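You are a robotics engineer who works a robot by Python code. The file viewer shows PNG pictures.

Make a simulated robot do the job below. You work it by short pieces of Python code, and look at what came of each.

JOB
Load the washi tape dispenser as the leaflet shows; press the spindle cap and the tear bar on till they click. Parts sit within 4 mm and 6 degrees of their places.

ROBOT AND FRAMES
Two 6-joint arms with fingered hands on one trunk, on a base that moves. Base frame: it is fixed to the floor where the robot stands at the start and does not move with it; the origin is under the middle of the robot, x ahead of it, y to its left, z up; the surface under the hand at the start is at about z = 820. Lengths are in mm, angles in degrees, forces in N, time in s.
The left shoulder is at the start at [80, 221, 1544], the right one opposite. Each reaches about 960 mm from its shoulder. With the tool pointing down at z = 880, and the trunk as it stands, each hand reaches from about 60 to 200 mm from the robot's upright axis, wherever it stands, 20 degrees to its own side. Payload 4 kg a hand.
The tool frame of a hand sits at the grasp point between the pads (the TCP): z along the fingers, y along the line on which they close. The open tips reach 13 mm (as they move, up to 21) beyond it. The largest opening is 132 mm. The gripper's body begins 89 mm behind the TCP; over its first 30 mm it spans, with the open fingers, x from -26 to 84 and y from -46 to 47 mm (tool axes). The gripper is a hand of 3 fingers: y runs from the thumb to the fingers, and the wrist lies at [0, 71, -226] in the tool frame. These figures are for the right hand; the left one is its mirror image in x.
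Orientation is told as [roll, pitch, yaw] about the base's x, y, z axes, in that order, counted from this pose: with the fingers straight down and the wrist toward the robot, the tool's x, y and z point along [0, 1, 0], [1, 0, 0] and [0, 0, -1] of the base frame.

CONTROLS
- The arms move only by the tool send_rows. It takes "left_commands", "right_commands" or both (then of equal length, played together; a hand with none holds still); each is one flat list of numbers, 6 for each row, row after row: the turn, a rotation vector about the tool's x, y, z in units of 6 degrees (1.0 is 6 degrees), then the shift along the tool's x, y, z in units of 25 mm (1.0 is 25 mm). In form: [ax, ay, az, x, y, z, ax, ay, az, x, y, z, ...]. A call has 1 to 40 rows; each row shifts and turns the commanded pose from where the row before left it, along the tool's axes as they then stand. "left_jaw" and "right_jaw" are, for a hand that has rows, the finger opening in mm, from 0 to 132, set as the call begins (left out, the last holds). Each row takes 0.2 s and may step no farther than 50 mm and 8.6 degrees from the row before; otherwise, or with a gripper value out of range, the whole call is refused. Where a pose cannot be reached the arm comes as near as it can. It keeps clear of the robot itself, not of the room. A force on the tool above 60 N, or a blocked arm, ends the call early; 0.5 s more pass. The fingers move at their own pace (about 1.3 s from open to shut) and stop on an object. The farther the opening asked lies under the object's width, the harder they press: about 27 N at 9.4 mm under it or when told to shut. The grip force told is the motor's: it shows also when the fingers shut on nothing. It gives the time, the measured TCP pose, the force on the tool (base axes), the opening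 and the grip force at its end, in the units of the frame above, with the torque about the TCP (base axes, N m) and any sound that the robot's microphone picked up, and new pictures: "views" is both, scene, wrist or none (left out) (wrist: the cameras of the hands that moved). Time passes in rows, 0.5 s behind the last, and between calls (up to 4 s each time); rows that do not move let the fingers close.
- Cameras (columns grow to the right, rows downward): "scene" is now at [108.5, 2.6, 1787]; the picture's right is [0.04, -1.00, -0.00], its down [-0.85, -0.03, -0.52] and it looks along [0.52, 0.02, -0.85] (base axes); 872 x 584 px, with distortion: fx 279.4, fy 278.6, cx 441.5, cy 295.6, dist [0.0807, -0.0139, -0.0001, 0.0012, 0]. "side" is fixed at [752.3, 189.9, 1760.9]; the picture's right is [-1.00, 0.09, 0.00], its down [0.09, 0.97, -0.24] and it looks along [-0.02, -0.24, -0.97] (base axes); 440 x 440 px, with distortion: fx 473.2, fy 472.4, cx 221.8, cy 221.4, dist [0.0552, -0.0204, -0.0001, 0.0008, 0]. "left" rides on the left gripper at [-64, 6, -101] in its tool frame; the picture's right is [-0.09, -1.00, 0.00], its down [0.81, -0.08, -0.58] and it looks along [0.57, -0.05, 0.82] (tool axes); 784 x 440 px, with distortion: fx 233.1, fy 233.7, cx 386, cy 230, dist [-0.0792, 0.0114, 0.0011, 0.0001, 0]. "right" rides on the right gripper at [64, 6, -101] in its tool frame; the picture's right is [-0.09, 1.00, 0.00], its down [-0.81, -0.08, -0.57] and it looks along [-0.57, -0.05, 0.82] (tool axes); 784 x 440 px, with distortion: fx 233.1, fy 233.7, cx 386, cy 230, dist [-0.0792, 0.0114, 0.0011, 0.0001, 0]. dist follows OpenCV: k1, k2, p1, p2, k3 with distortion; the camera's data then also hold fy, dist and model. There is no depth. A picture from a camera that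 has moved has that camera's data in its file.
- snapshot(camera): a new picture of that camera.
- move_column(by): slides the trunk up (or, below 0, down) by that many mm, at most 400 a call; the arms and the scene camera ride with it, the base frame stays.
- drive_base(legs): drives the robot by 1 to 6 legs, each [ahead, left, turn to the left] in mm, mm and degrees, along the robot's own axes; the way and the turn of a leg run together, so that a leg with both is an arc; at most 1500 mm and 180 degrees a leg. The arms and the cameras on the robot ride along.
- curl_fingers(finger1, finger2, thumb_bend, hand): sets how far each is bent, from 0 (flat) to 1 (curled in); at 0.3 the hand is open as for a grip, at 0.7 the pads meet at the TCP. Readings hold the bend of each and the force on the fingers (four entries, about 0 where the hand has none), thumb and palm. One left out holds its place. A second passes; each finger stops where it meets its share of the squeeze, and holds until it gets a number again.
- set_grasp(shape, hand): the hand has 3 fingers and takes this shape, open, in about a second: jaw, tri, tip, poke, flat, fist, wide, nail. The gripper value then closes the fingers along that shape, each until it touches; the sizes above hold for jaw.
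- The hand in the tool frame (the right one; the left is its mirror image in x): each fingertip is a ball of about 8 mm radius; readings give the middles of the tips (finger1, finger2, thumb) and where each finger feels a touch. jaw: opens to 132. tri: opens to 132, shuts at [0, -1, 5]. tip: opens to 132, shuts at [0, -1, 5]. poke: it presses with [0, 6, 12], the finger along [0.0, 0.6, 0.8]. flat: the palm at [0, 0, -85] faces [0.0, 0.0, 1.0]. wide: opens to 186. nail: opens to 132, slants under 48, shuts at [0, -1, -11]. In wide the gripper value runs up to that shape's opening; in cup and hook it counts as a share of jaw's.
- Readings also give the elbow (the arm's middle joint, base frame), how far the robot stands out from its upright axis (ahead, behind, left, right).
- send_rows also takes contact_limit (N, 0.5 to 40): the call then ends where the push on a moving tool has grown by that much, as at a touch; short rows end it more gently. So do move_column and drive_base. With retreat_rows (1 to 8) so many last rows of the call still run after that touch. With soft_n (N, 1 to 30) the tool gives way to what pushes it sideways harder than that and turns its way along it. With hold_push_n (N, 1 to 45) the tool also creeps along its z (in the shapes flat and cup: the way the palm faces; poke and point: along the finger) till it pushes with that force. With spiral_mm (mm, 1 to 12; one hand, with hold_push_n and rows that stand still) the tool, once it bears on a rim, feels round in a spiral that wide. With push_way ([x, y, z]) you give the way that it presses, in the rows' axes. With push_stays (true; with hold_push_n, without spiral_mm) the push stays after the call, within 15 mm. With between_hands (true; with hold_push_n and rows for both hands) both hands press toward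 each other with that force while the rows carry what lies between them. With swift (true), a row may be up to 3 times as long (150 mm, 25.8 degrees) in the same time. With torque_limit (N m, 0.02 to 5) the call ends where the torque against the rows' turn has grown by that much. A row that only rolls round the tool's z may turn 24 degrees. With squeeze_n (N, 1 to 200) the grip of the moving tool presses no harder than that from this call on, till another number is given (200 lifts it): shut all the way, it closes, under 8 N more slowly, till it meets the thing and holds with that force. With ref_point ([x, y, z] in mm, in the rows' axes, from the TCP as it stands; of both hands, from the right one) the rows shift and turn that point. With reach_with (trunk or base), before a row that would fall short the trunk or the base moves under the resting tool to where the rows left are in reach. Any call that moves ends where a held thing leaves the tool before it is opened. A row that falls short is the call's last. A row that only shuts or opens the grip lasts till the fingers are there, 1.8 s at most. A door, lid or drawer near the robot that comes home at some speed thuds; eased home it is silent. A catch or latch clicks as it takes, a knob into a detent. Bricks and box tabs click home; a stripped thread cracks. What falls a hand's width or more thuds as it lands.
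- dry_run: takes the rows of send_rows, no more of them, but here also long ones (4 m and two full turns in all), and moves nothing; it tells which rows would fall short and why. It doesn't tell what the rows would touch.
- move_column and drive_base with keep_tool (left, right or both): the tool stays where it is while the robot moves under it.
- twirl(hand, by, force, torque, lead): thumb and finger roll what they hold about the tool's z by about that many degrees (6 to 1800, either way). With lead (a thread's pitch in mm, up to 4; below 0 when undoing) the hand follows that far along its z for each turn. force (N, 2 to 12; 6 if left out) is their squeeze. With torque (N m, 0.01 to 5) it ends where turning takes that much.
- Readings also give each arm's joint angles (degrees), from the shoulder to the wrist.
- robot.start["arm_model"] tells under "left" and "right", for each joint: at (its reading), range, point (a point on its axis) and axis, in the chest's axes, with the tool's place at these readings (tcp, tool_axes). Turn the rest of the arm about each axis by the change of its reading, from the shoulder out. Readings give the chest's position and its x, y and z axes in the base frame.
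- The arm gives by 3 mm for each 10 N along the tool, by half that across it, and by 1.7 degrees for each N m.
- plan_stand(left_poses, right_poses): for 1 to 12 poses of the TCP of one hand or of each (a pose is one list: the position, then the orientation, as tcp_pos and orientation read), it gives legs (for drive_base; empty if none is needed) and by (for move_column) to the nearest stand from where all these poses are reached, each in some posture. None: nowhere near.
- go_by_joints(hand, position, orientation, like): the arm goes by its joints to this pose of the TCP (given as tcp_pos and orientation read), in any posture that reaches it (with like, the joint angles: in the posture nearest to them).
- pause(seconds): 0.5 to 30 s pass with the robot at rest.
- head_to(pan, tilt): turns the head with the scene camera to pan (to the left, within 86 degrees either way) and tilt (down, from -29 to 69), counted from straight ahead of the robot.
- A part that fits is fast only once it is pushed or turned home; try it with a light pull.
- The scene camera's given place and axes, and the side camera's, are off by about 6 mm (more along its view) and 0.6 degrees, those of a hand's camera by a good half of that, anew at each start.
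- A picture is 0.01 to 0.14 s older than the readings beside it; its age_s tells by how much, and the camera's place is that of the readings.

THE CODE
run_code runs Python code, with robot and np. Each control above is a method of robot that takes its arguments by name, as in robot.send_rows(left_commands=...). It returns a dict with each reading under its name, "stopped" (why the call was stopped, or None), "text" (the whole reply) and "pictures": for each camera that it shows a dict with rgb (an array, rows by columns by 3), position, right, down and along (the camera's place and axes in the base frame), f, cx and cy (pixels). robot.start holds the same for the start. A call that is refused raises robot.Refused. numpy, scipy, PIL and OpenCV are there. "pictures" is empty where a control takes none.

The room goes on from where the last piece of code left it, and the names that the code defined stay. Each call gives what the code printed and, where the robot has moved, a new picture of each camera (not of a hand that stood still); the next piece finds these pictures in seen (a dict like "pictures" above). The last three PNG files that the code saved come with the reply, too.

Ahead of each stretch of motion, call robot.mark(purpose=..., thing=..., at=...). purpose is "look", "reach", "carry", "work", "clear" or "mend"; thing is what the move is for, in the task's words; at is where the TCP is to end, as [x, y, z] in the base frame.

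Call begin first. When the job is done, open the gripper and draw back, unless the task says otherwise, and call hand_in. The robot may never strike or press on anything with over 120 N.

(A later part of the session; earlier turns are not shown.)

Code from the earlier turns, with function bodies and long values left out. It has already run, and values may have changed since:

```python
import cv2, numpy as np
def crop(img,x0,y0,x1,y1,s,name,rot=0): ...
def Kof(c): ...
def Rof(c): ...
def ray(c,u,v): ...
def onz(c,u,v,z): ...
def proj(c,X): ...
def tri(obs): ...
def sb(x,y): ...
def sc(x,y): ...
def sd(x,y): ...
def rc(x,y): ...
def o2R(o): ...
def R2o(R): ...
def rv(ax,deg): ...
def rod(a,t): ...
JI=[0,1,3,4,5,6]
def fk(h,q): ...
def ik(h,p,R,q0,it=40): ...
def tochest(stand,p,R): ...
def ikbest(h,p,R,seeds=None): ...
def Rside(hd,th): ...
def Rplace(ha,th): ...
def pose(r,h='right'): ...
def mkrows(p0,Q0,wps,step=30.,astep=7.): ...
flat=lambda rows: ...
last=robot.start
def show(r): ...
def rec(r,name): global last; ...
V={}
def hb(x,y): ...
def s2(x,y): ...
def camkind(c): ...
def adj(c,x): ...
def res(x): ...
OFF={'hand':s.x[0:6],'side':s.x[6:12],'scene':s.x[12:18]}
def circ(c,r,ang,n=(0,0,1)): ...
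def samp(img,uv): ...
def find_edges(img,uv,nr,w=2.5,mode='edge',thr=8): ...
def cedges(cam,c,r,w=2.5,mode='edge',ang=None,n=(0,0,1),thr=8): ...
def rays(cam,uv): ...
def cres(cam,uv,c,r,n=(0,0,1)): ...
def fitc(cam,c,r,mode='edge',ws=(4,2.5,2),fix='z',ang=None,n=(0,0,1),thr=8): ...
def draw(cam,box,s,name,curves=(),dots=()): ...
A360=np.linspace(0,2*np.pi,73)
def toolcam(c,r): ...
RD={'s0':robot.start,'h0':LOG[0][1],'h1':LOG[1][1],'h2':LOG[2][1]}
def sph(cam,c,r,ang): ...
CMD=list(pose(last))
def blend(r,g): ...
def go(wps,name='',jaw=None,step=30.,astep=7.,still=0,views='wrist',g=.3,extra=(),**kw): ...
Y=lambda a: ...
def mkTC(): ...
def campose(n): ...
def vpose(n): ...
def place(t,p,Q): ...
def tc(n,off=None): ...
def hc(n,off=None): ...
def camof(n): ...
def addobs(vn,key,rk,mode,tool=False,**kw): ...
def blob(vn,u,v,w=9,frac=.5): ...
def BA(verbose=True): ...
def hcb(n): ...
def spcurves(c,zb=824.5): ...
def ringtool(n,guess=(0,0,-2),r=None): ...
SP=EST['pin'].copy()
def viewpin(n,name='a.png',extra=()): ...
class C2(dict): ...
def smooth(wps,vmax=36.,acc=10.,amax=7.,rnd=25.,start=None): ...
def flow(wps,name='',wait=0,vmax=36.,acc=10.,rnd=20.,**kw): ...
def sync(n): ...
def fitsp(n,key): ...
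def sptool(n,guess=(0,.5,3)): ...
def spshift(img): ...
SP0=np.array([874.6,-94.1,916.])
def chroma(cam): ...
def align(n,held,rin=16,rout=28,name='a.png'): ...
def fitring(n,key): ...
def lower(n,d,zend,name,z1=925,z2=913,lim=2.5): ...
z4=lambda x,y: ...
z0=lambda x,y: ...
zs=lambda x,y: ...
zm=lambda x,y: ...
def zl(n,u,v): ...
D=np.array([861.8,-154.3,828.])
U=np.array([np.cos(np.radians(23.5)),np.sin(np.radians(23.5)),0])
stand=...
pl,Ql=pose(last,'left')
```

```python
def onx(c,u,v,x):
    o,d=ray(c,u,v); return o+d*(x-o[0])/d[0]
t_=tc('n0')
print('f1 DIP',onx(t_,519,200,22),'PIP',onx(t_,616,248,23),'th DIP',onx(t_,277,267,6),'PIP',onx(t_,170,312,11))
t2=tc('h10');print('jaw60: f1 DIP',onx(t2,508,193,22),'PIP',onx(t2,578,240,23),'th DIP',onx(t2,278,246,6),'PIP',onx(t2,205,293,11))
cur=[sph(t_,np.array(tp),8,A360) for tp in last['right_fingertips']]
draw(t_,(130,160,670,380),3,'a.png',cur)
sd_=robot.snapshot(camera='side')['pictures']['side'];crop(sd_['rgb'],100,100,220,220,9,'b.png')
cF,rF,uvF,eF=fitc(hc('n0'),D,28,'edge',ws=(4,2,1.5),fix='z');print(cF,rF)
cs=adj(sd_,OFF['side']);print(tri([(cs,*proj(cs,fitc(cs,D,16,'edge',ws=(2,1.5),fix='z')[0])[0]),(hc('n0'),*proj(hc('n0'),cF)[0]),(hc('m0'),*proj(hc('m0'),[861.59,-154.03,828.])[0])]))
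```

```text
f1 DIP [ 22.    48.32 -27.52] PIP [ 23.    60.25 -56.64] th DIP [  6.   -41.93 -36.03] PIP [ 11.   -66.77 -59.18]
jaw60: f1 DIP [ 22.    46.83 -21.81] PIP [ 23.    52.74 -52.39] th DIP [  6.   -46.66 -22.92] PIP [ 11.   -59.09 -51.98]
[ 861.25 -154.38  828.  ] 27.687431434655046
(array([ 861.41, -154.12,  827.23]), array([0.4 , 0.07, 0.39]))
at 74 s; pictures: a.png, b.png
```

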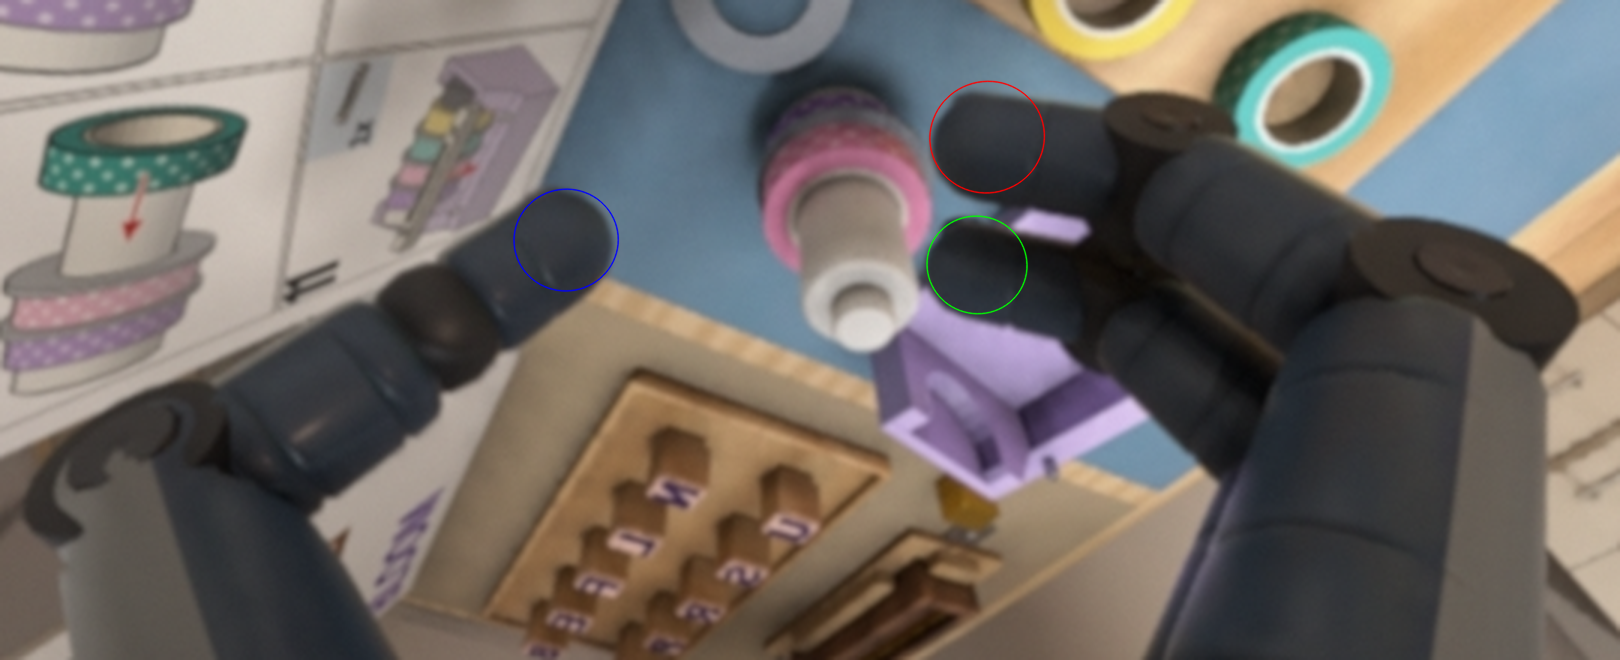

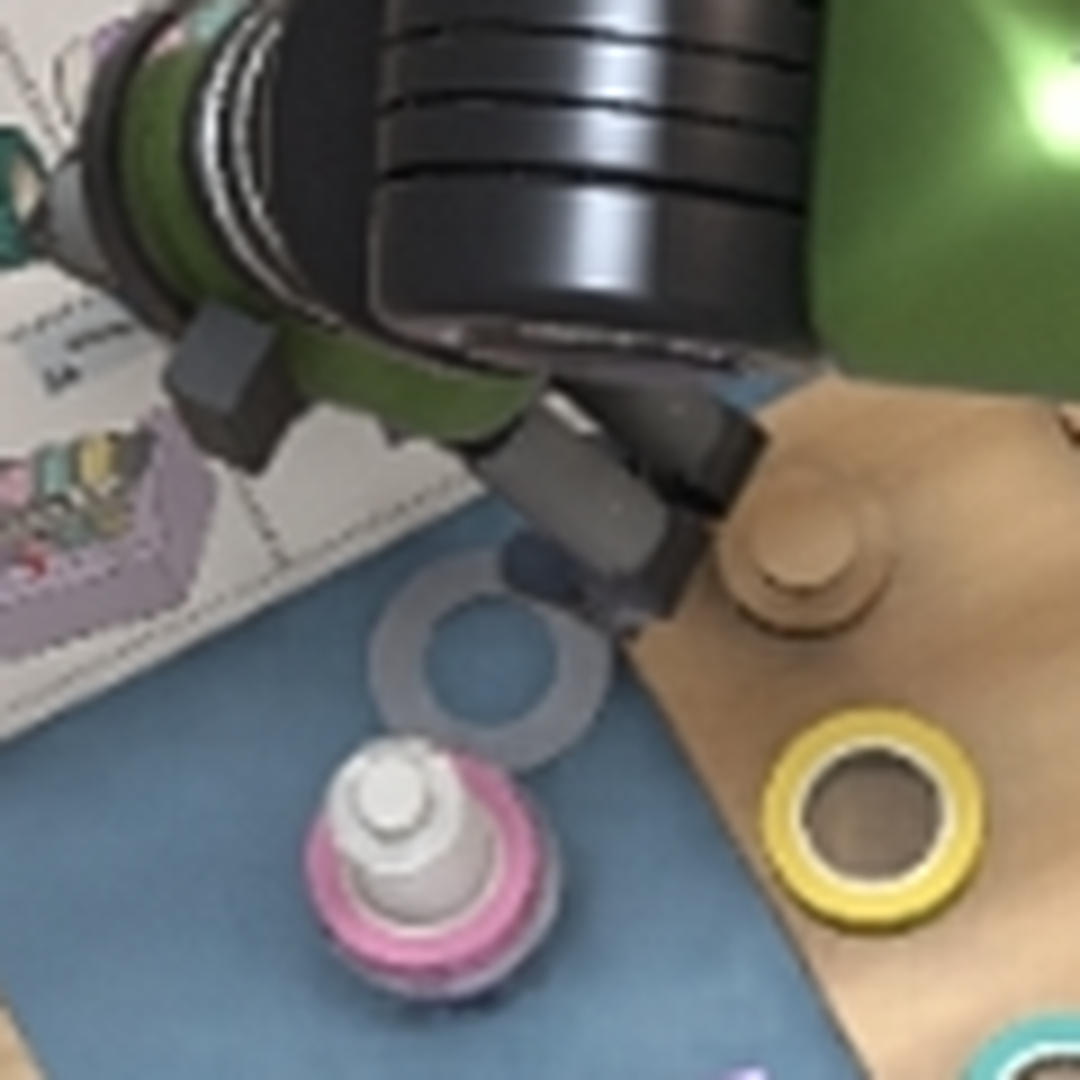

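```python
robot.mark(purpose='mend',thing='spindle (shift it to make room for the fallen spacer)',at=[874,-94,880])
c2,_,uv,e=fitc(chroma(hc('n0')),np.r_[SP[:2],906],15,'down',ws=(3,2,1.5),fix='zr',ang=np.linspace(0,360,60),thr=3);print(c2,len(uv),e, spshift(sd_['rgb'])+SP0[:2])
sync('n0');t=np.array([874.0,-94.2,0])-Y(118)@[0,1.2,0]
r=flow([((t[0],t[1],939),Y(118))],'n1',vmax=30,acc=10,views='none')
r=rec(robot.move_column(by=-60),'col');V['n2']=robot.snapshot(camera='right')['pictures']['right'];RD['n2']=r;sync('n2');print(CMD[0],r['left_tcp_pos'])
draw(hc('n2'),(280,130,520,330),5,'a.png',spcurves(SP)[:3]);
```

```text
spindle shift [-0.95  0.06] rms 16.4
[874.11 -94.79 906.  ] 26 0.20421560510216233 [873.65 -94.04]
t 76.2 stop None | pos [875.7, -93.8, 938.2] ori [0.0, 0.1, 118.0] F [-0.8, 0.5, -0.3] T [-0.02, -0.01, -0.01] w 47.9 gf 0.0
  tips [[11.9, 31.7, -11.0], [-12.4, 32.3, -10.5], [-0.2, -33.0, -11.9]] ff [0.1, 0.1, 0.1, 0.1, 0.1, 0.1] q [-22.0, 21.6, 0.0, 67.4, -36.9, -71.4, -111.5] chest [337.3, 203.4, 1543.1]
  + right joints allow a turn about the tool's z of : [90.0, -50.0]
  err [ 1.14  1.46 -0.8 ] [-0.09 -0.05  0.  ]
t 77.6 stop None | pos [874.8, -96.2, 878.5] ori [-0.1, 0.1, 118.1] F [-0.1, -0.3, -0.8] T [0.0, -0.01, 0.03] w 47.9 gf 0.0
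  tips [[11.9, 31.7, -11.0], [-12.4, 32.3, -10.5], [-0.2, -33.0, -11.9]] ff [0.0, 0.0, 0.0, 0.1, 0.1, 0.1] q [-21.9, 21.6, 0.0, 67.4, -36.8, -71.3, -111.5] chest [337.0, 202.8, 1483.9]
[874.2  -95.8  878.42] [1089.0, 137.7, 952.7]
at 78 s; pictures: scene, right, left, side, a.png
```

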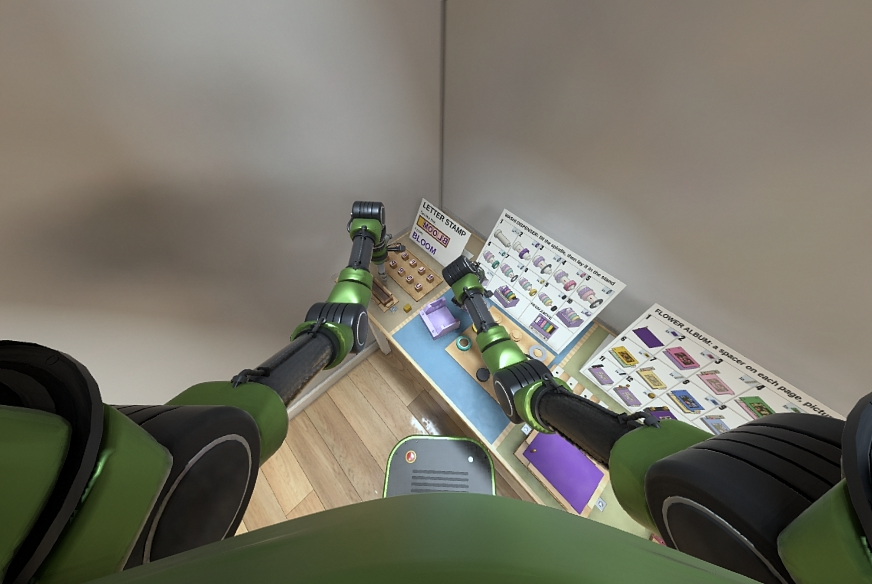

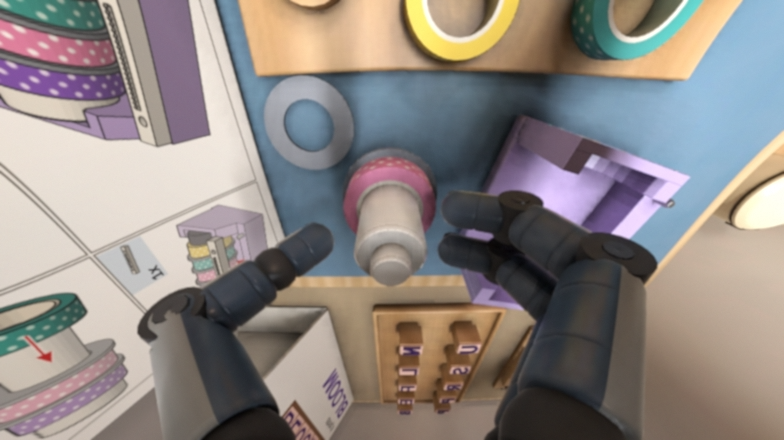

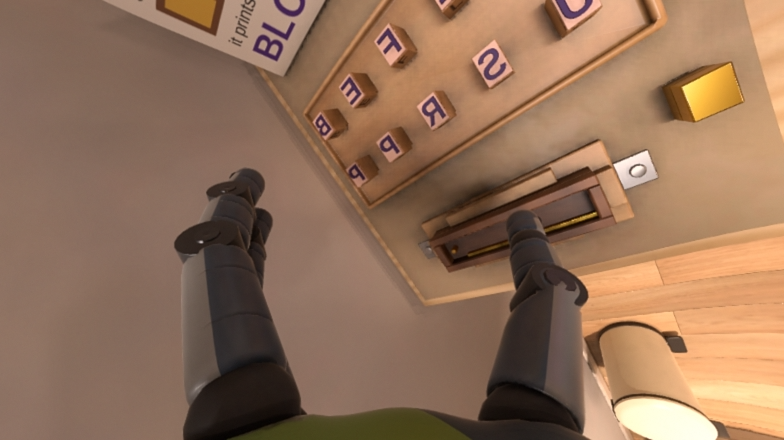

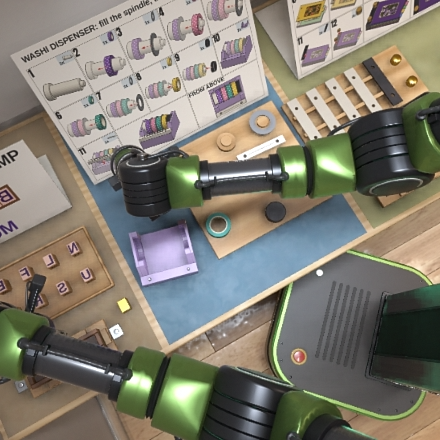

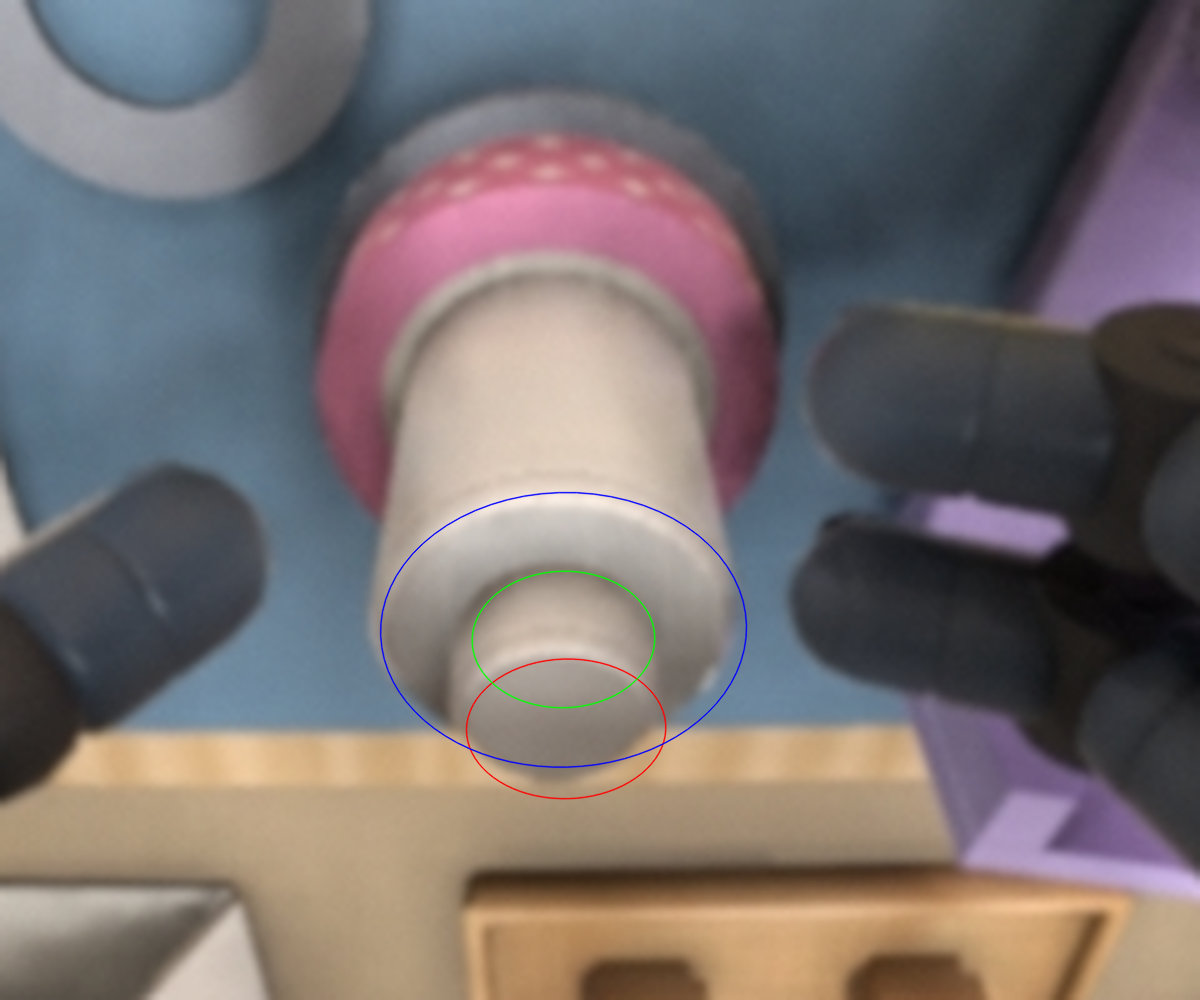

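```python
r=go([],'g5',jaw=0,squeeze_n=7.5,still=5,g=0)
```

```text
t 79.5 stop None | pos [874.8, -96.2, 878.0] ori [0.0, 0.0, 118.0] F [-1.1, 0.6, -0.2] T [0.04, -0.01, -0.01] w 23.4 gf 7.1
  tips [[12.1, 20.1, -11.2], [-12.0, 19.7, -10.9], [-0.3, -20.4, -12.6]] ff [3.2, 3.8, 0.0, 0.1, 6.8, 0.0] q [-21.8, 21.7, 0.0, 67.3, -36.8, -71.3, -111.5] chest [337.1, 202.8, 1483.9]
  + left_mean force : [0.16, -0.15, 0.08]
  + right_mean force : [0.04, 0.09, 0.28]
  + right_touch : [[8.2, 14.7, -7.9], [-6.9, 14.8, -5.5], [0.0, -13.3, -12.1]]
  + right joints allow a turn about the tool's z of : [90.0, -50.0]
  err [ 0.6  -0.4  -0.42] [ 0.03  0.12 -0.07]
at 80 s; pictures: scene, right, side
```

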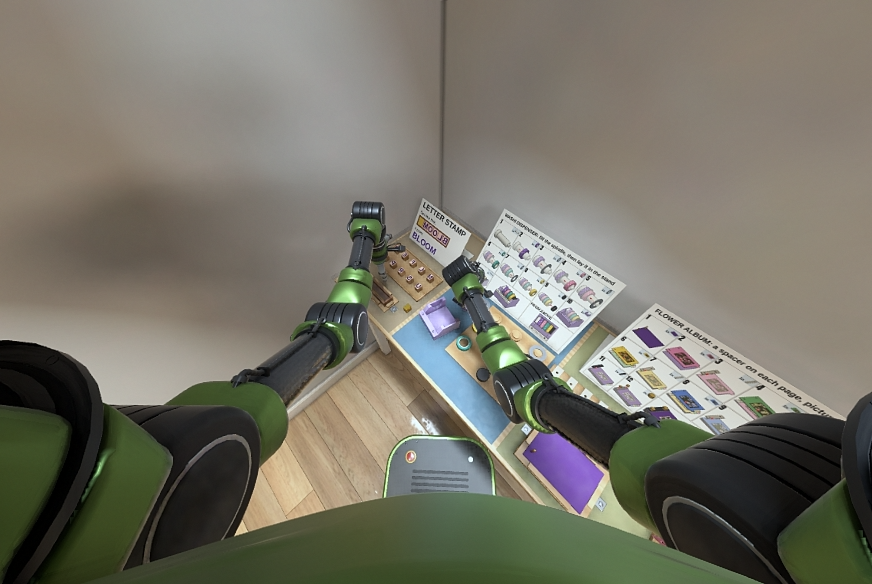

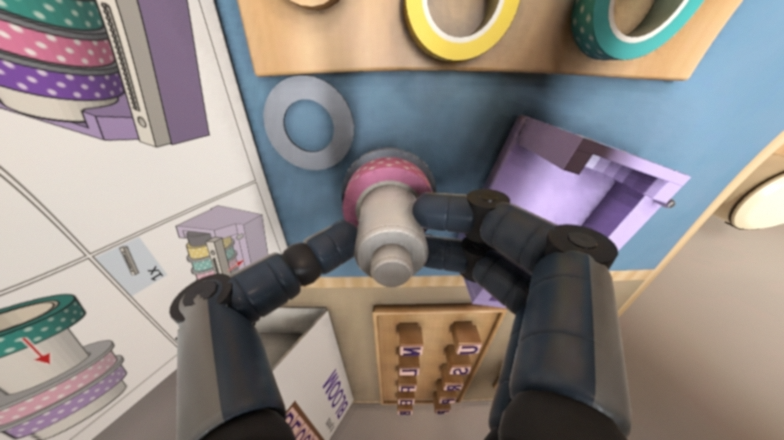

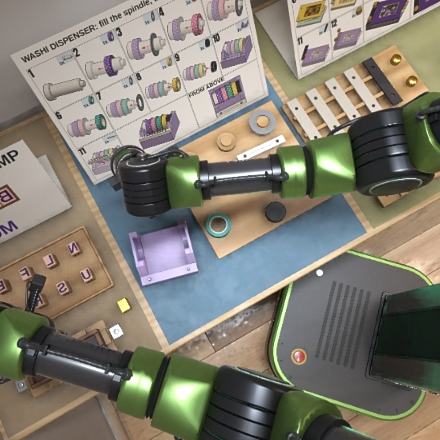

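```python
p=CMD[0].copy()
r=go([(p+[1,0,3.5],None,4),(p+[18,3,3.5],None,6),(p+[19,3,1.5],None,2),(p+[19,3,-.6],None,1.2)],'mv',contact_limit=4,squeeze_n=10)
```

```text
t 81.5 stop None | pos [894.6, -92.2, 879.6] ori [0.0, 0.1, 118.1] F [0.9, 0.3, 0.7] T [0.0, 0.04, -0.02] w 22.8 gf 10.0
  tips [[12.1, 20.1, -11.2], [-12.0, 19.7, -10.9], [0.1, -19.0, -13.1]] ff [5.0, 5.1, 0.1, 0.0, 9.6, 0.1] q [-22.2, 25.3, 0.0, 61.8, -37.4, -70.0, -110.0] chest [337.3, 202.7, 1484.0]
  + right_touch : [[8.4, 16.2, -6.6], [-7.4, 14.9, -5.8], [-0.3, -12.8, -11.3]]
  + right joints allow a turn about the tool's z of : [60.0, -50.0]
  err [1.4  0.6  1.78] [-0.06  0.07  0.03]
at 82 s; pictures: scene, right, side
```

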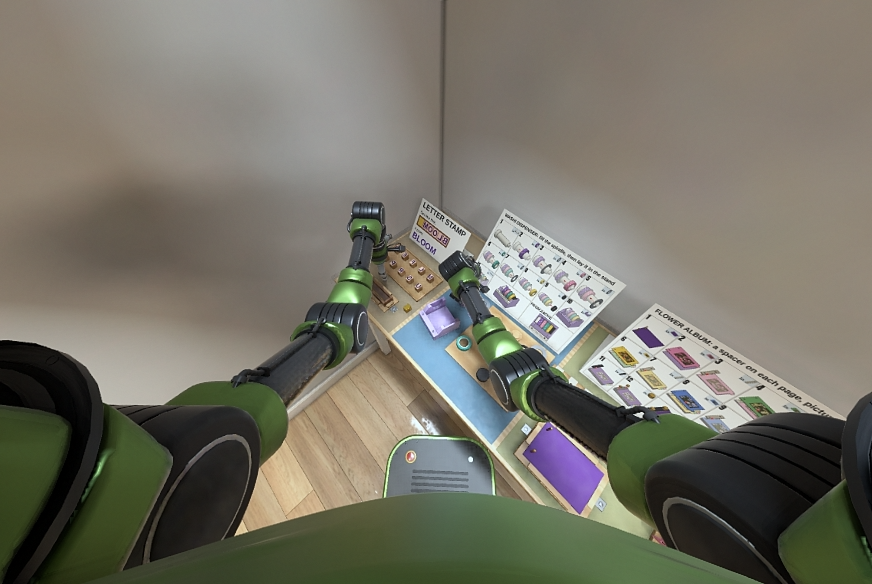

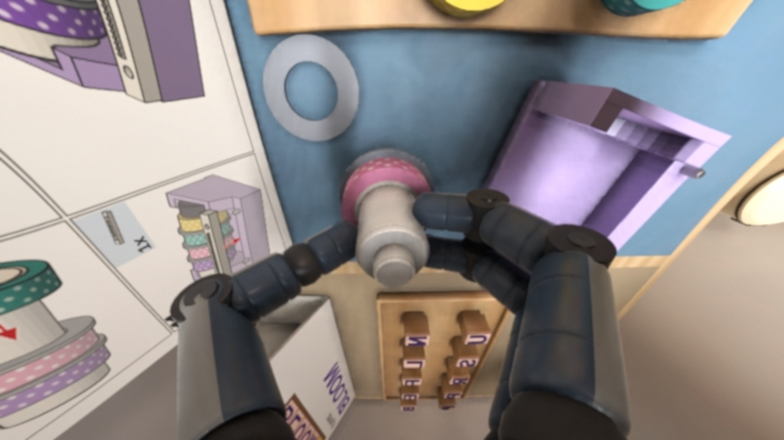

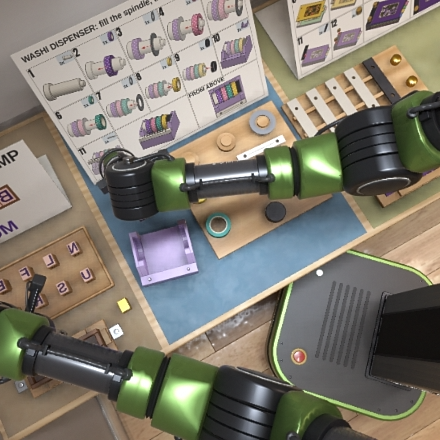

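```python
sync('mv');p=CMD[0].copy();xt=Y(118)[:,0]
r=flow([(p+42*xt,None)],'r4',wait=2,jaw=48,views='none',acc=8)
robot.mark(purpose='mend',thing='fallen second spacer',at=[852,-136,823])
D=np.array([861.4,-154.2,827.5]);t=D+Y(118.5)@[0,20.3,0]
r=flow([((t[0]-1,t[1]+1,868),Y(118.5)),((t[0],t[1],845),None)],'n3',jaw=13,acc=8,rnd=8)
cF,rF,uvF,eF=fitc(hc('n3'),D,28,'edge',ws=(4,2,1.5),fix='z');print(cF,rF,len(uvF))
p,Q=vpose('n3');tips=[p+Q@np.array(x) for x in r['right_fingertips']];print(tips,[np.linalg.norm((x-cF)[:2]) for x in tips])
draw(hc('n3'),(270,110,520,330),5,'a.png',[circ(cF,28,A360)]+[circ(np.r_[x[:2],825],8,A360) for x in tips]);
```

```text
t 84.0 stop None | pos [856.8, -111.2, 878.4] ori [-0.1, 0.1, 118.1] F [0.0, -0.7, -0.3] T [0.03, 0.0, -0.02] w 48.4 gf 0.0
  tips [[12.4, 31.8, -9.7], [-13.2, 32.0, -9.2], [0.1, -32.1, -12.2]] ff [0.0, 0.1, 0.1, 0.0, 0.0, 0.0] q [-19.9, 18.3, 0.0, 72.2, -36.0, -71.4, -114.1] chest [336.9, 202.6, 1483.9]
  + right joints allow a turn about the tool's z of : [300.0, -40.0]
  err [ 0.57  0.33 -1.12] [ 0.02 -0.11  0.01]
t 85.5 stop None | pos [851.7, -137.3, 843.4] ori [0.1, 0.0, 118.0] F [-0.2, 0.1, 0.1] T [0.0, -0.01, 0.01] w 15.3 gf 3.1
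  tips [[11.7, 15.7, -10.9], [-12.5, 15.2, -11.1], [0.3, -14.6, -13.2]] ff [0.1, 0.0, 0.0, 0.1, 0.1, 0.0] q [-17.0, 18.8, 0.0, 65.7, -36.5, -65.0, -113.0] chest [337.1, 202.5, 1483.9]
  + right joints allow a turn about the tool's z of : [80.0, -40.0]
  err [-0.01 -0.94 -1.6 ] [-0.05  0.09 -0.5 ]
[ 859.78 -154.01  827.5 ] 27.371097623700837 34
[array([ 832.64, -128.37,  854.22]), array([ 854.24, -117.44,  854.38]), array([ 856.95, -149.76,  856.47])] [np.float64(37.32599443896546), np.float64(36.98119050943777), np.float64(5.099754032799039)]
at 85 s; pictures: scene, right, side, a.png
```

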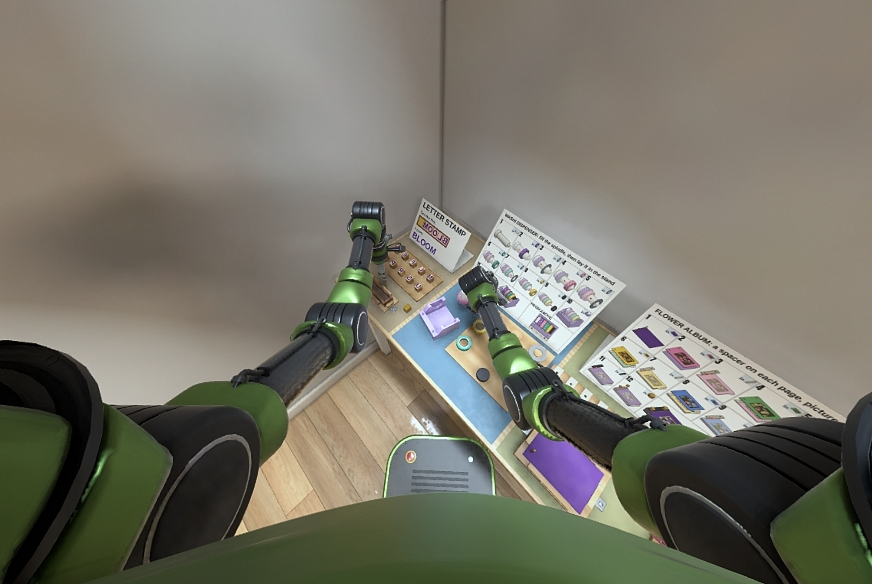

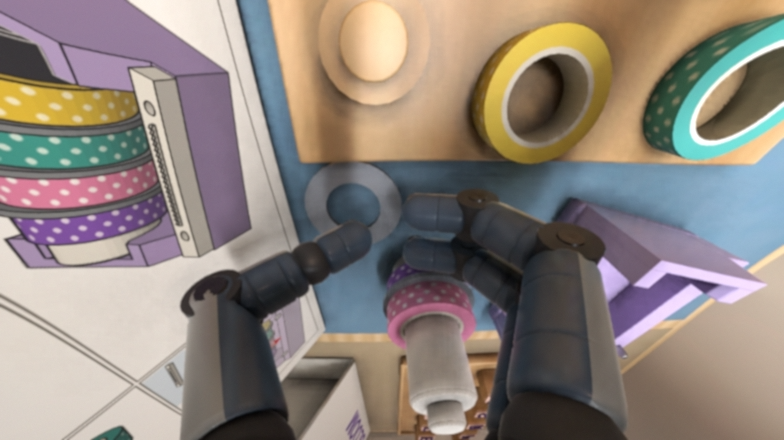

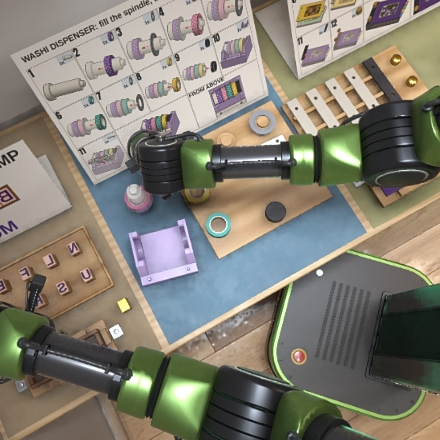

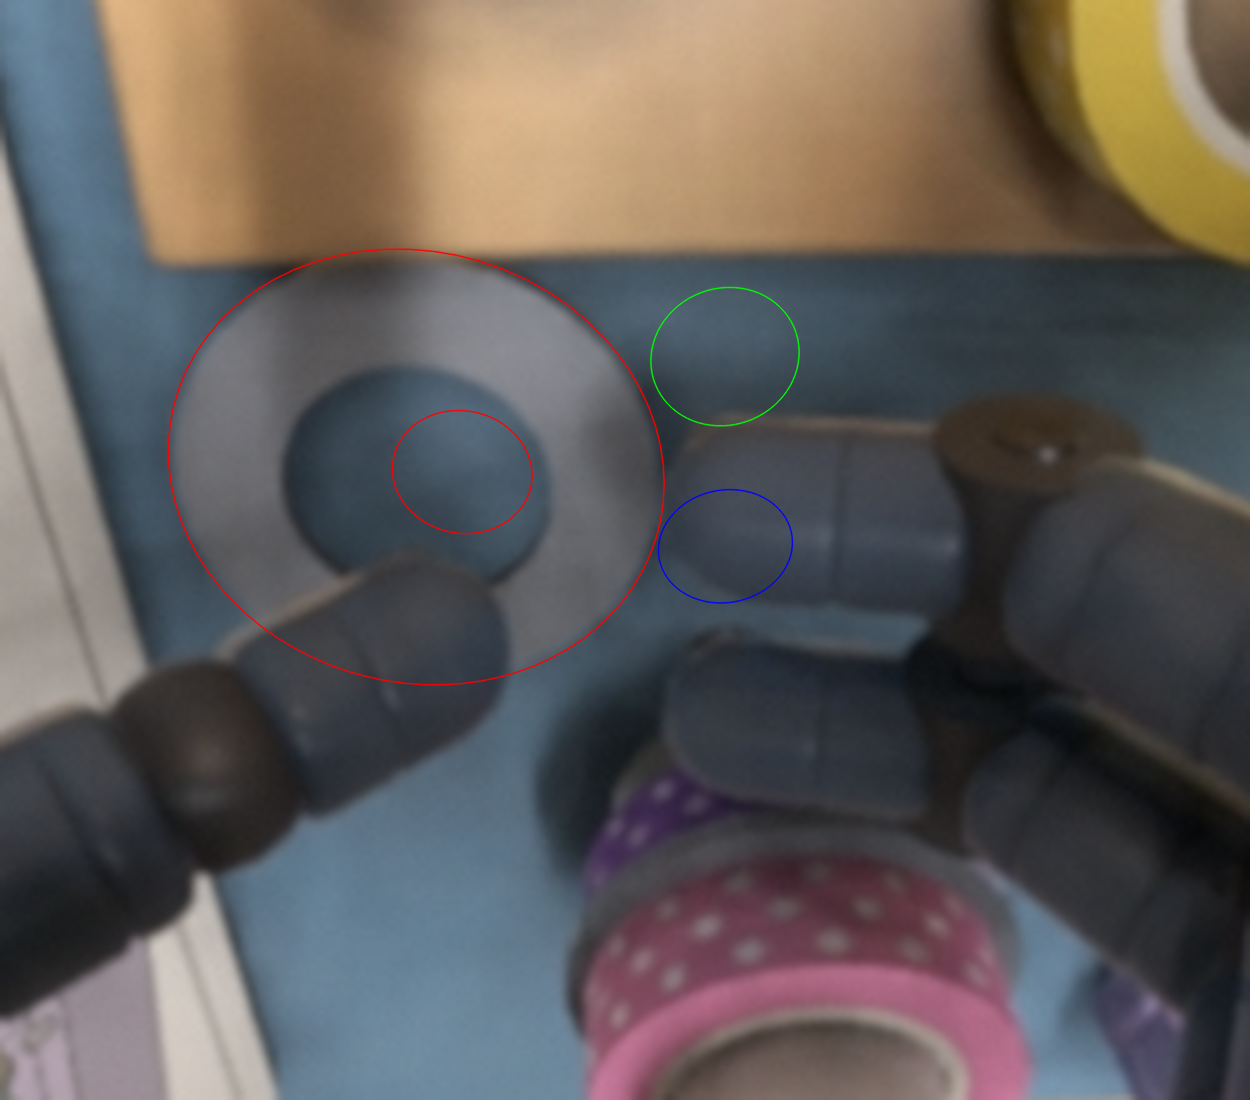

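```python
sync('n3');print(fitc(hc('n3'),cF,15.77,'edge',ws=(3,1.5),fix='r')[0])
t=np.array([861.0,-153.8,0])+Y(118.5)@[0,20.3,0]
r=go([((t[0],t[1],829),Y(118.5),5),((t[0],t[1],815),None,1.5)],'n4',contact_limit=2.5)
crop(V['n4']['rgb'],270,130,520,330,5,'a.png')
```

```text
[ 861.48 -153.78  824.62]
t 88.7 stop stopped in row 13 (right hand): the force on the tool changed by as much as was asked; the commanded pose now lies on the row's line, as far along as the tool got | pos [854.1, -135.5, 819.2] ori [0.2, -0.1, 118.6] F [0.5, 0.3, 0.6] T [0.02, -0.01, 0.0] w 12.9 gf 0.0
  tips [[12.7, 14.3, -11.5], [-11.9, 13.7, -9.9], [0.1, -15.5, -12.2]] ff [0.0, 0.0, 0.0, 0.0, 0.8, 0.1] q [-17.1, 20.3, 0.0, 59.1, -38.0, -60.8, -109.9] chest [337.1, 202.6, 1483.9]
  + right_touch : [None, None, [-1.7, -12.8, -0.3]]
  + right joints allow a turn about the tool's z of : [60.0, -40.0]
  + stopped in row 13 (right hand) : the force on the tool changed by as much as was asked; the commanded pose now lies on the row's line, as far along as the tool got
  err [2.79 0.46 4.2 ] [-0.01  0.22  0.1 ]
at 89 s; pictures: scene, right, side, a.png
```

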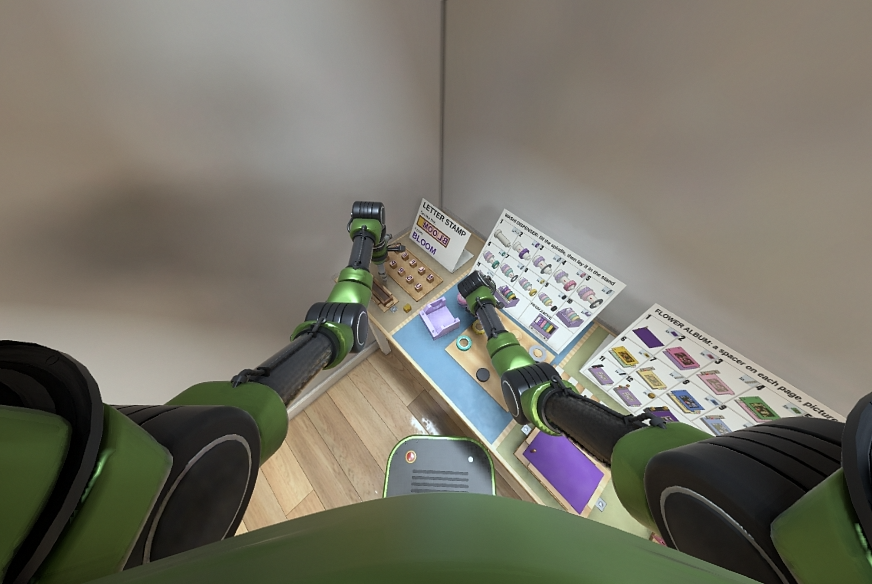

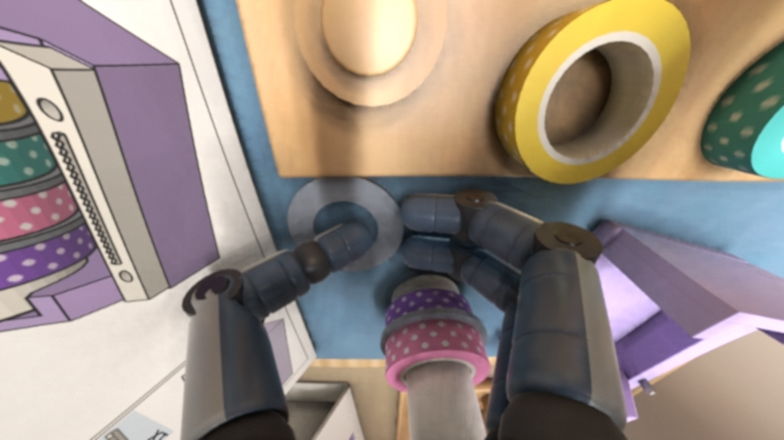

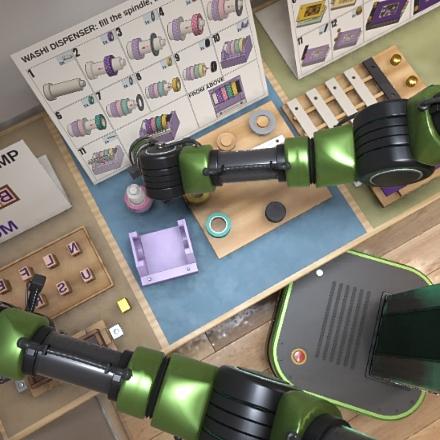

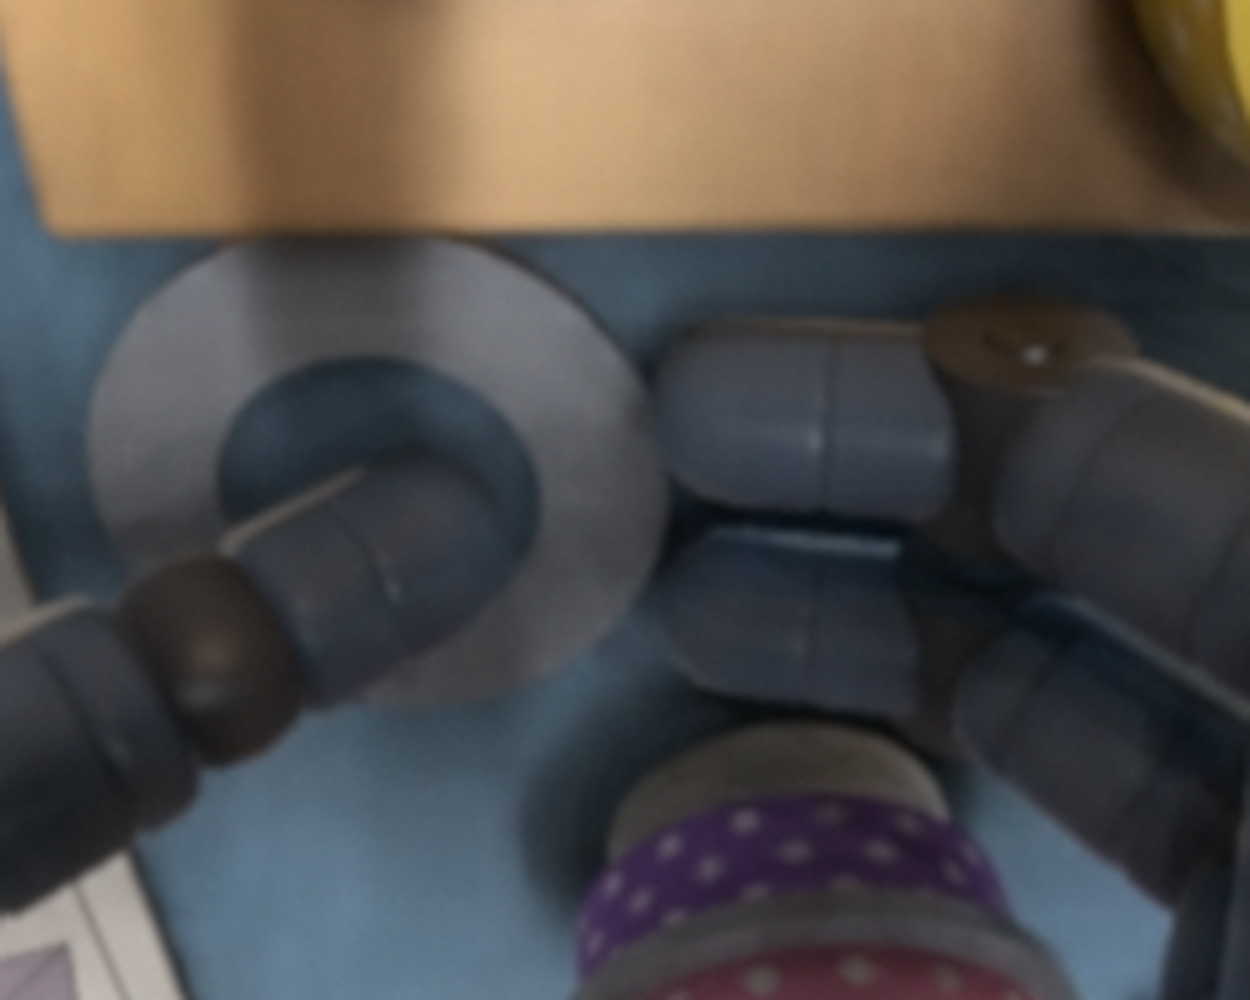

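```python
r=go([],'n5',still=3,hold_push_n=3,views='none')
r=go([],'n6',still=7,jaw=0,squeeze_n=5,hold_push_n=3)
crop(V['n6']['rgb'],270,130,520,330,5,'a.png')
```

```text
t 89.5 stop None | pos [852.4, -137.1, 818.4] ori [0.1, 0.0, 118.6] F [0.0, 0.0, 3.4] T [-0.02, -0.02, -0.04] w 13.2 gf 0.1
  tips [[12.7, 14.3, -11.5], [-11.9, 13.7, -9.9], [0.1, -15.5, -12.2]] ff [0.1, 0.1, 0.0, 0.0, 3.4, 0.1] q [-17.0, 20.4, 0.0, 58.9, -38.1, -60.5, -109.8] chest [336.7, 202.9, 1484.0]
  + left_mean force : [-0.19, 0.26, -0.02]
  + right_mean force : [0.11, 0.49, 1.27]
  + right_touch : [None, None, [-1.1, -12.7, -2.0]]
  + right joints allow a turn about the tool's z of : [60.0, -40.0]
  err [-1.7 -1.6 -0.8] [-0.04 -0.14 -0.  ]
t 91.7 stop None | pos [851.2, -135.7, 817.7] ori [0.1, 0.0, 118.5] F [0.4, -0.2, 2.8] T [-0.05, -0.02, 0.05] w 2.0 gf 5.1
  tips [[11.3, 10.1, -9.8], [-12.2, 8.9, -9.4], [-0.6, -9.9, -11.9]] ff [3.2, 3.2, 0.0, 0.0, 7.6, 0.0] q [-17.1, 20.3, 0.0, 59.1, -38.0, -60.7, -109.9] chest [336.7, 202.8, 1484.0]
  + left_mean force : [0.15, 0.07, 0.03]
  + right_mean force : [-0.03, -0.13, 3.0]
  + right_touch : [[6.7, 4.2, -3.1], [-7.1, 4.8, -2.9], [-1.6, -6.8, -3.3]]
  + right joints allow a turn about the tool's z of : [60.0, -40.0]
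  err [-1.2  1.4 -0.7] [-0.   0.  -0.1]
at 92 s; pictures: scene, right, side, a.png
```

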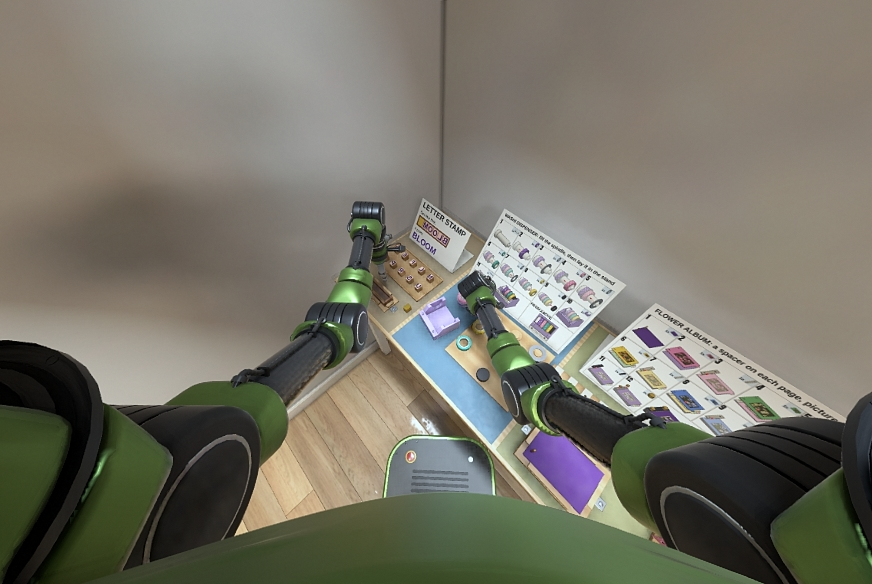

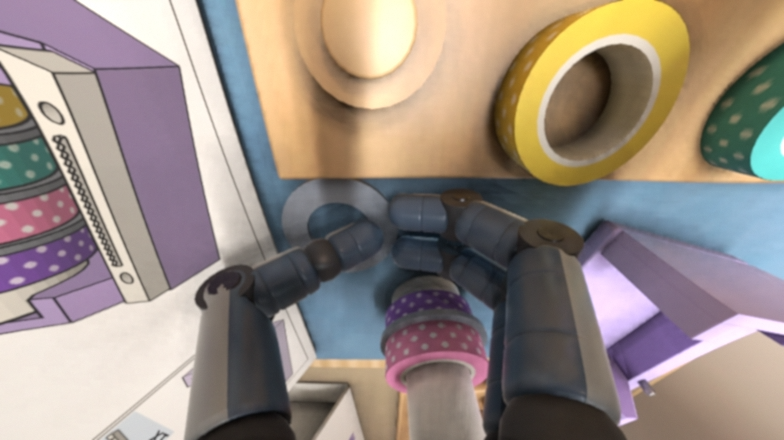

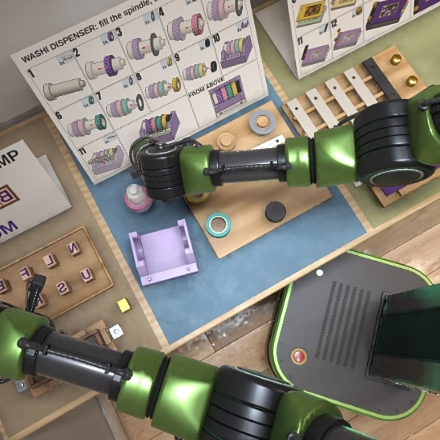

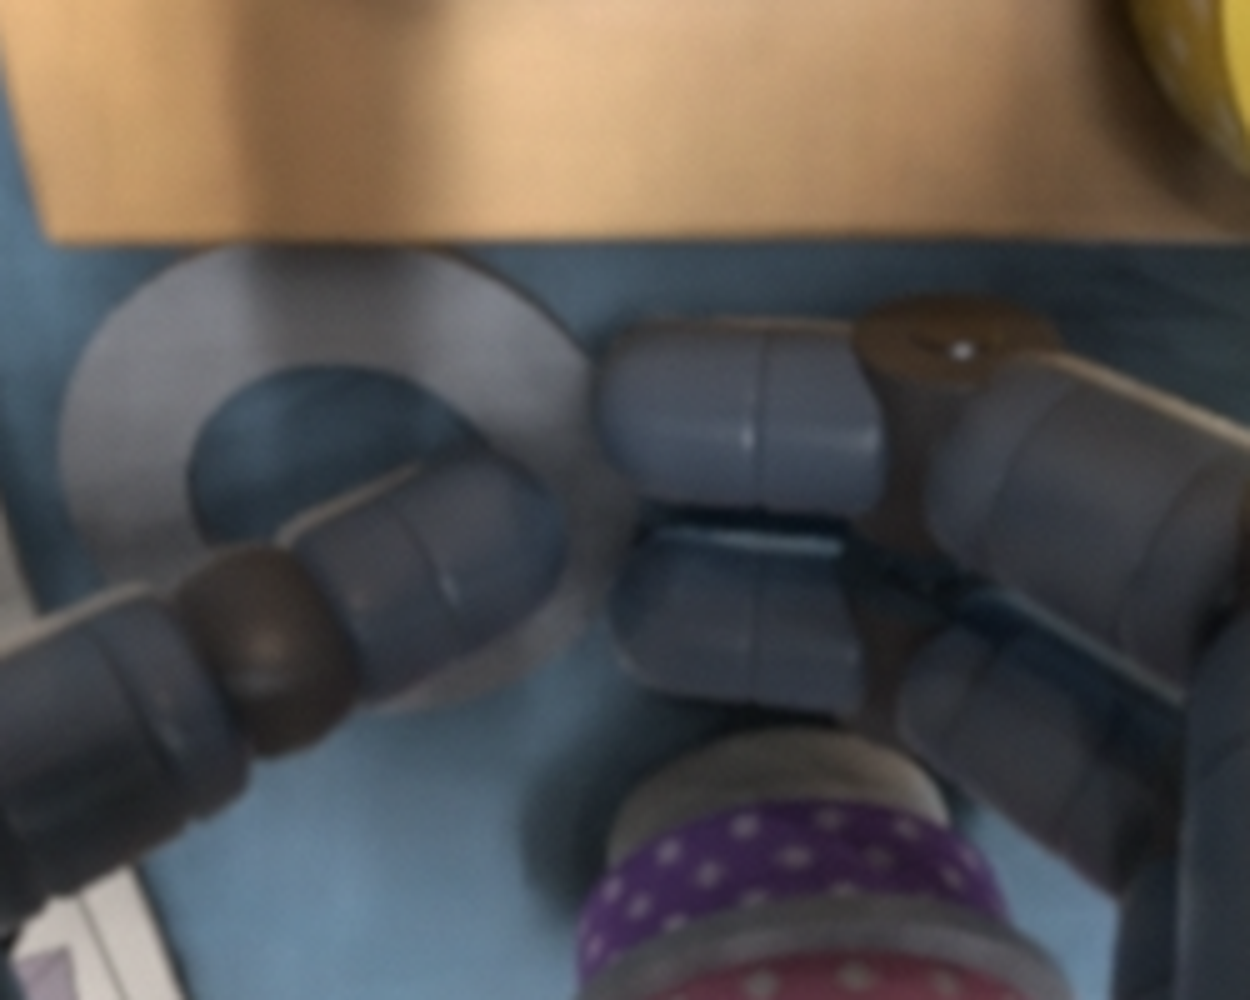

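```python
sync('n6');p=CMD[0].copy()
r=go([(p+[0,0,8],None,4),(p+[0,0,36],None,7)],'n7')
crop(V['n7']['rgb'],270,130,520,330,5,'a.png')
```

```text
t 93.2 stop None | pos [852.6, -136.3, 852.1] ori [0.1, -0.1, 118.6] F [0.6, -0.6, -0.3] T [-0.02, -0.02, 0.0] w 1.1 gf 5.2
  tips [[12.4, 9.2, -9.8], [-12.2, 8.9, -9.4], [-0.6, -9.9, -11.9]] ff [2.5, 2.7, 0.0, 0.1, 5.9, 0.0] q [-17.1, 18.6, 0.0, 67.6, -36.0, -66.1, -114.4] chest [337.0, 202.6, 1483.9]
  + right_touch : [[7.1, 4.0, -2.3], [-6.7, 3.4, -2.3], [-0.7, -7.3, -1.6]]
  + right joints allow a turn about the tool's z of : [90.0, -40.0]
  err [ 1.88 -0.41 -2.54] [ 0.01 -0.01  0.07]
at 93 s; pictures: scene, right, side, a.png
```

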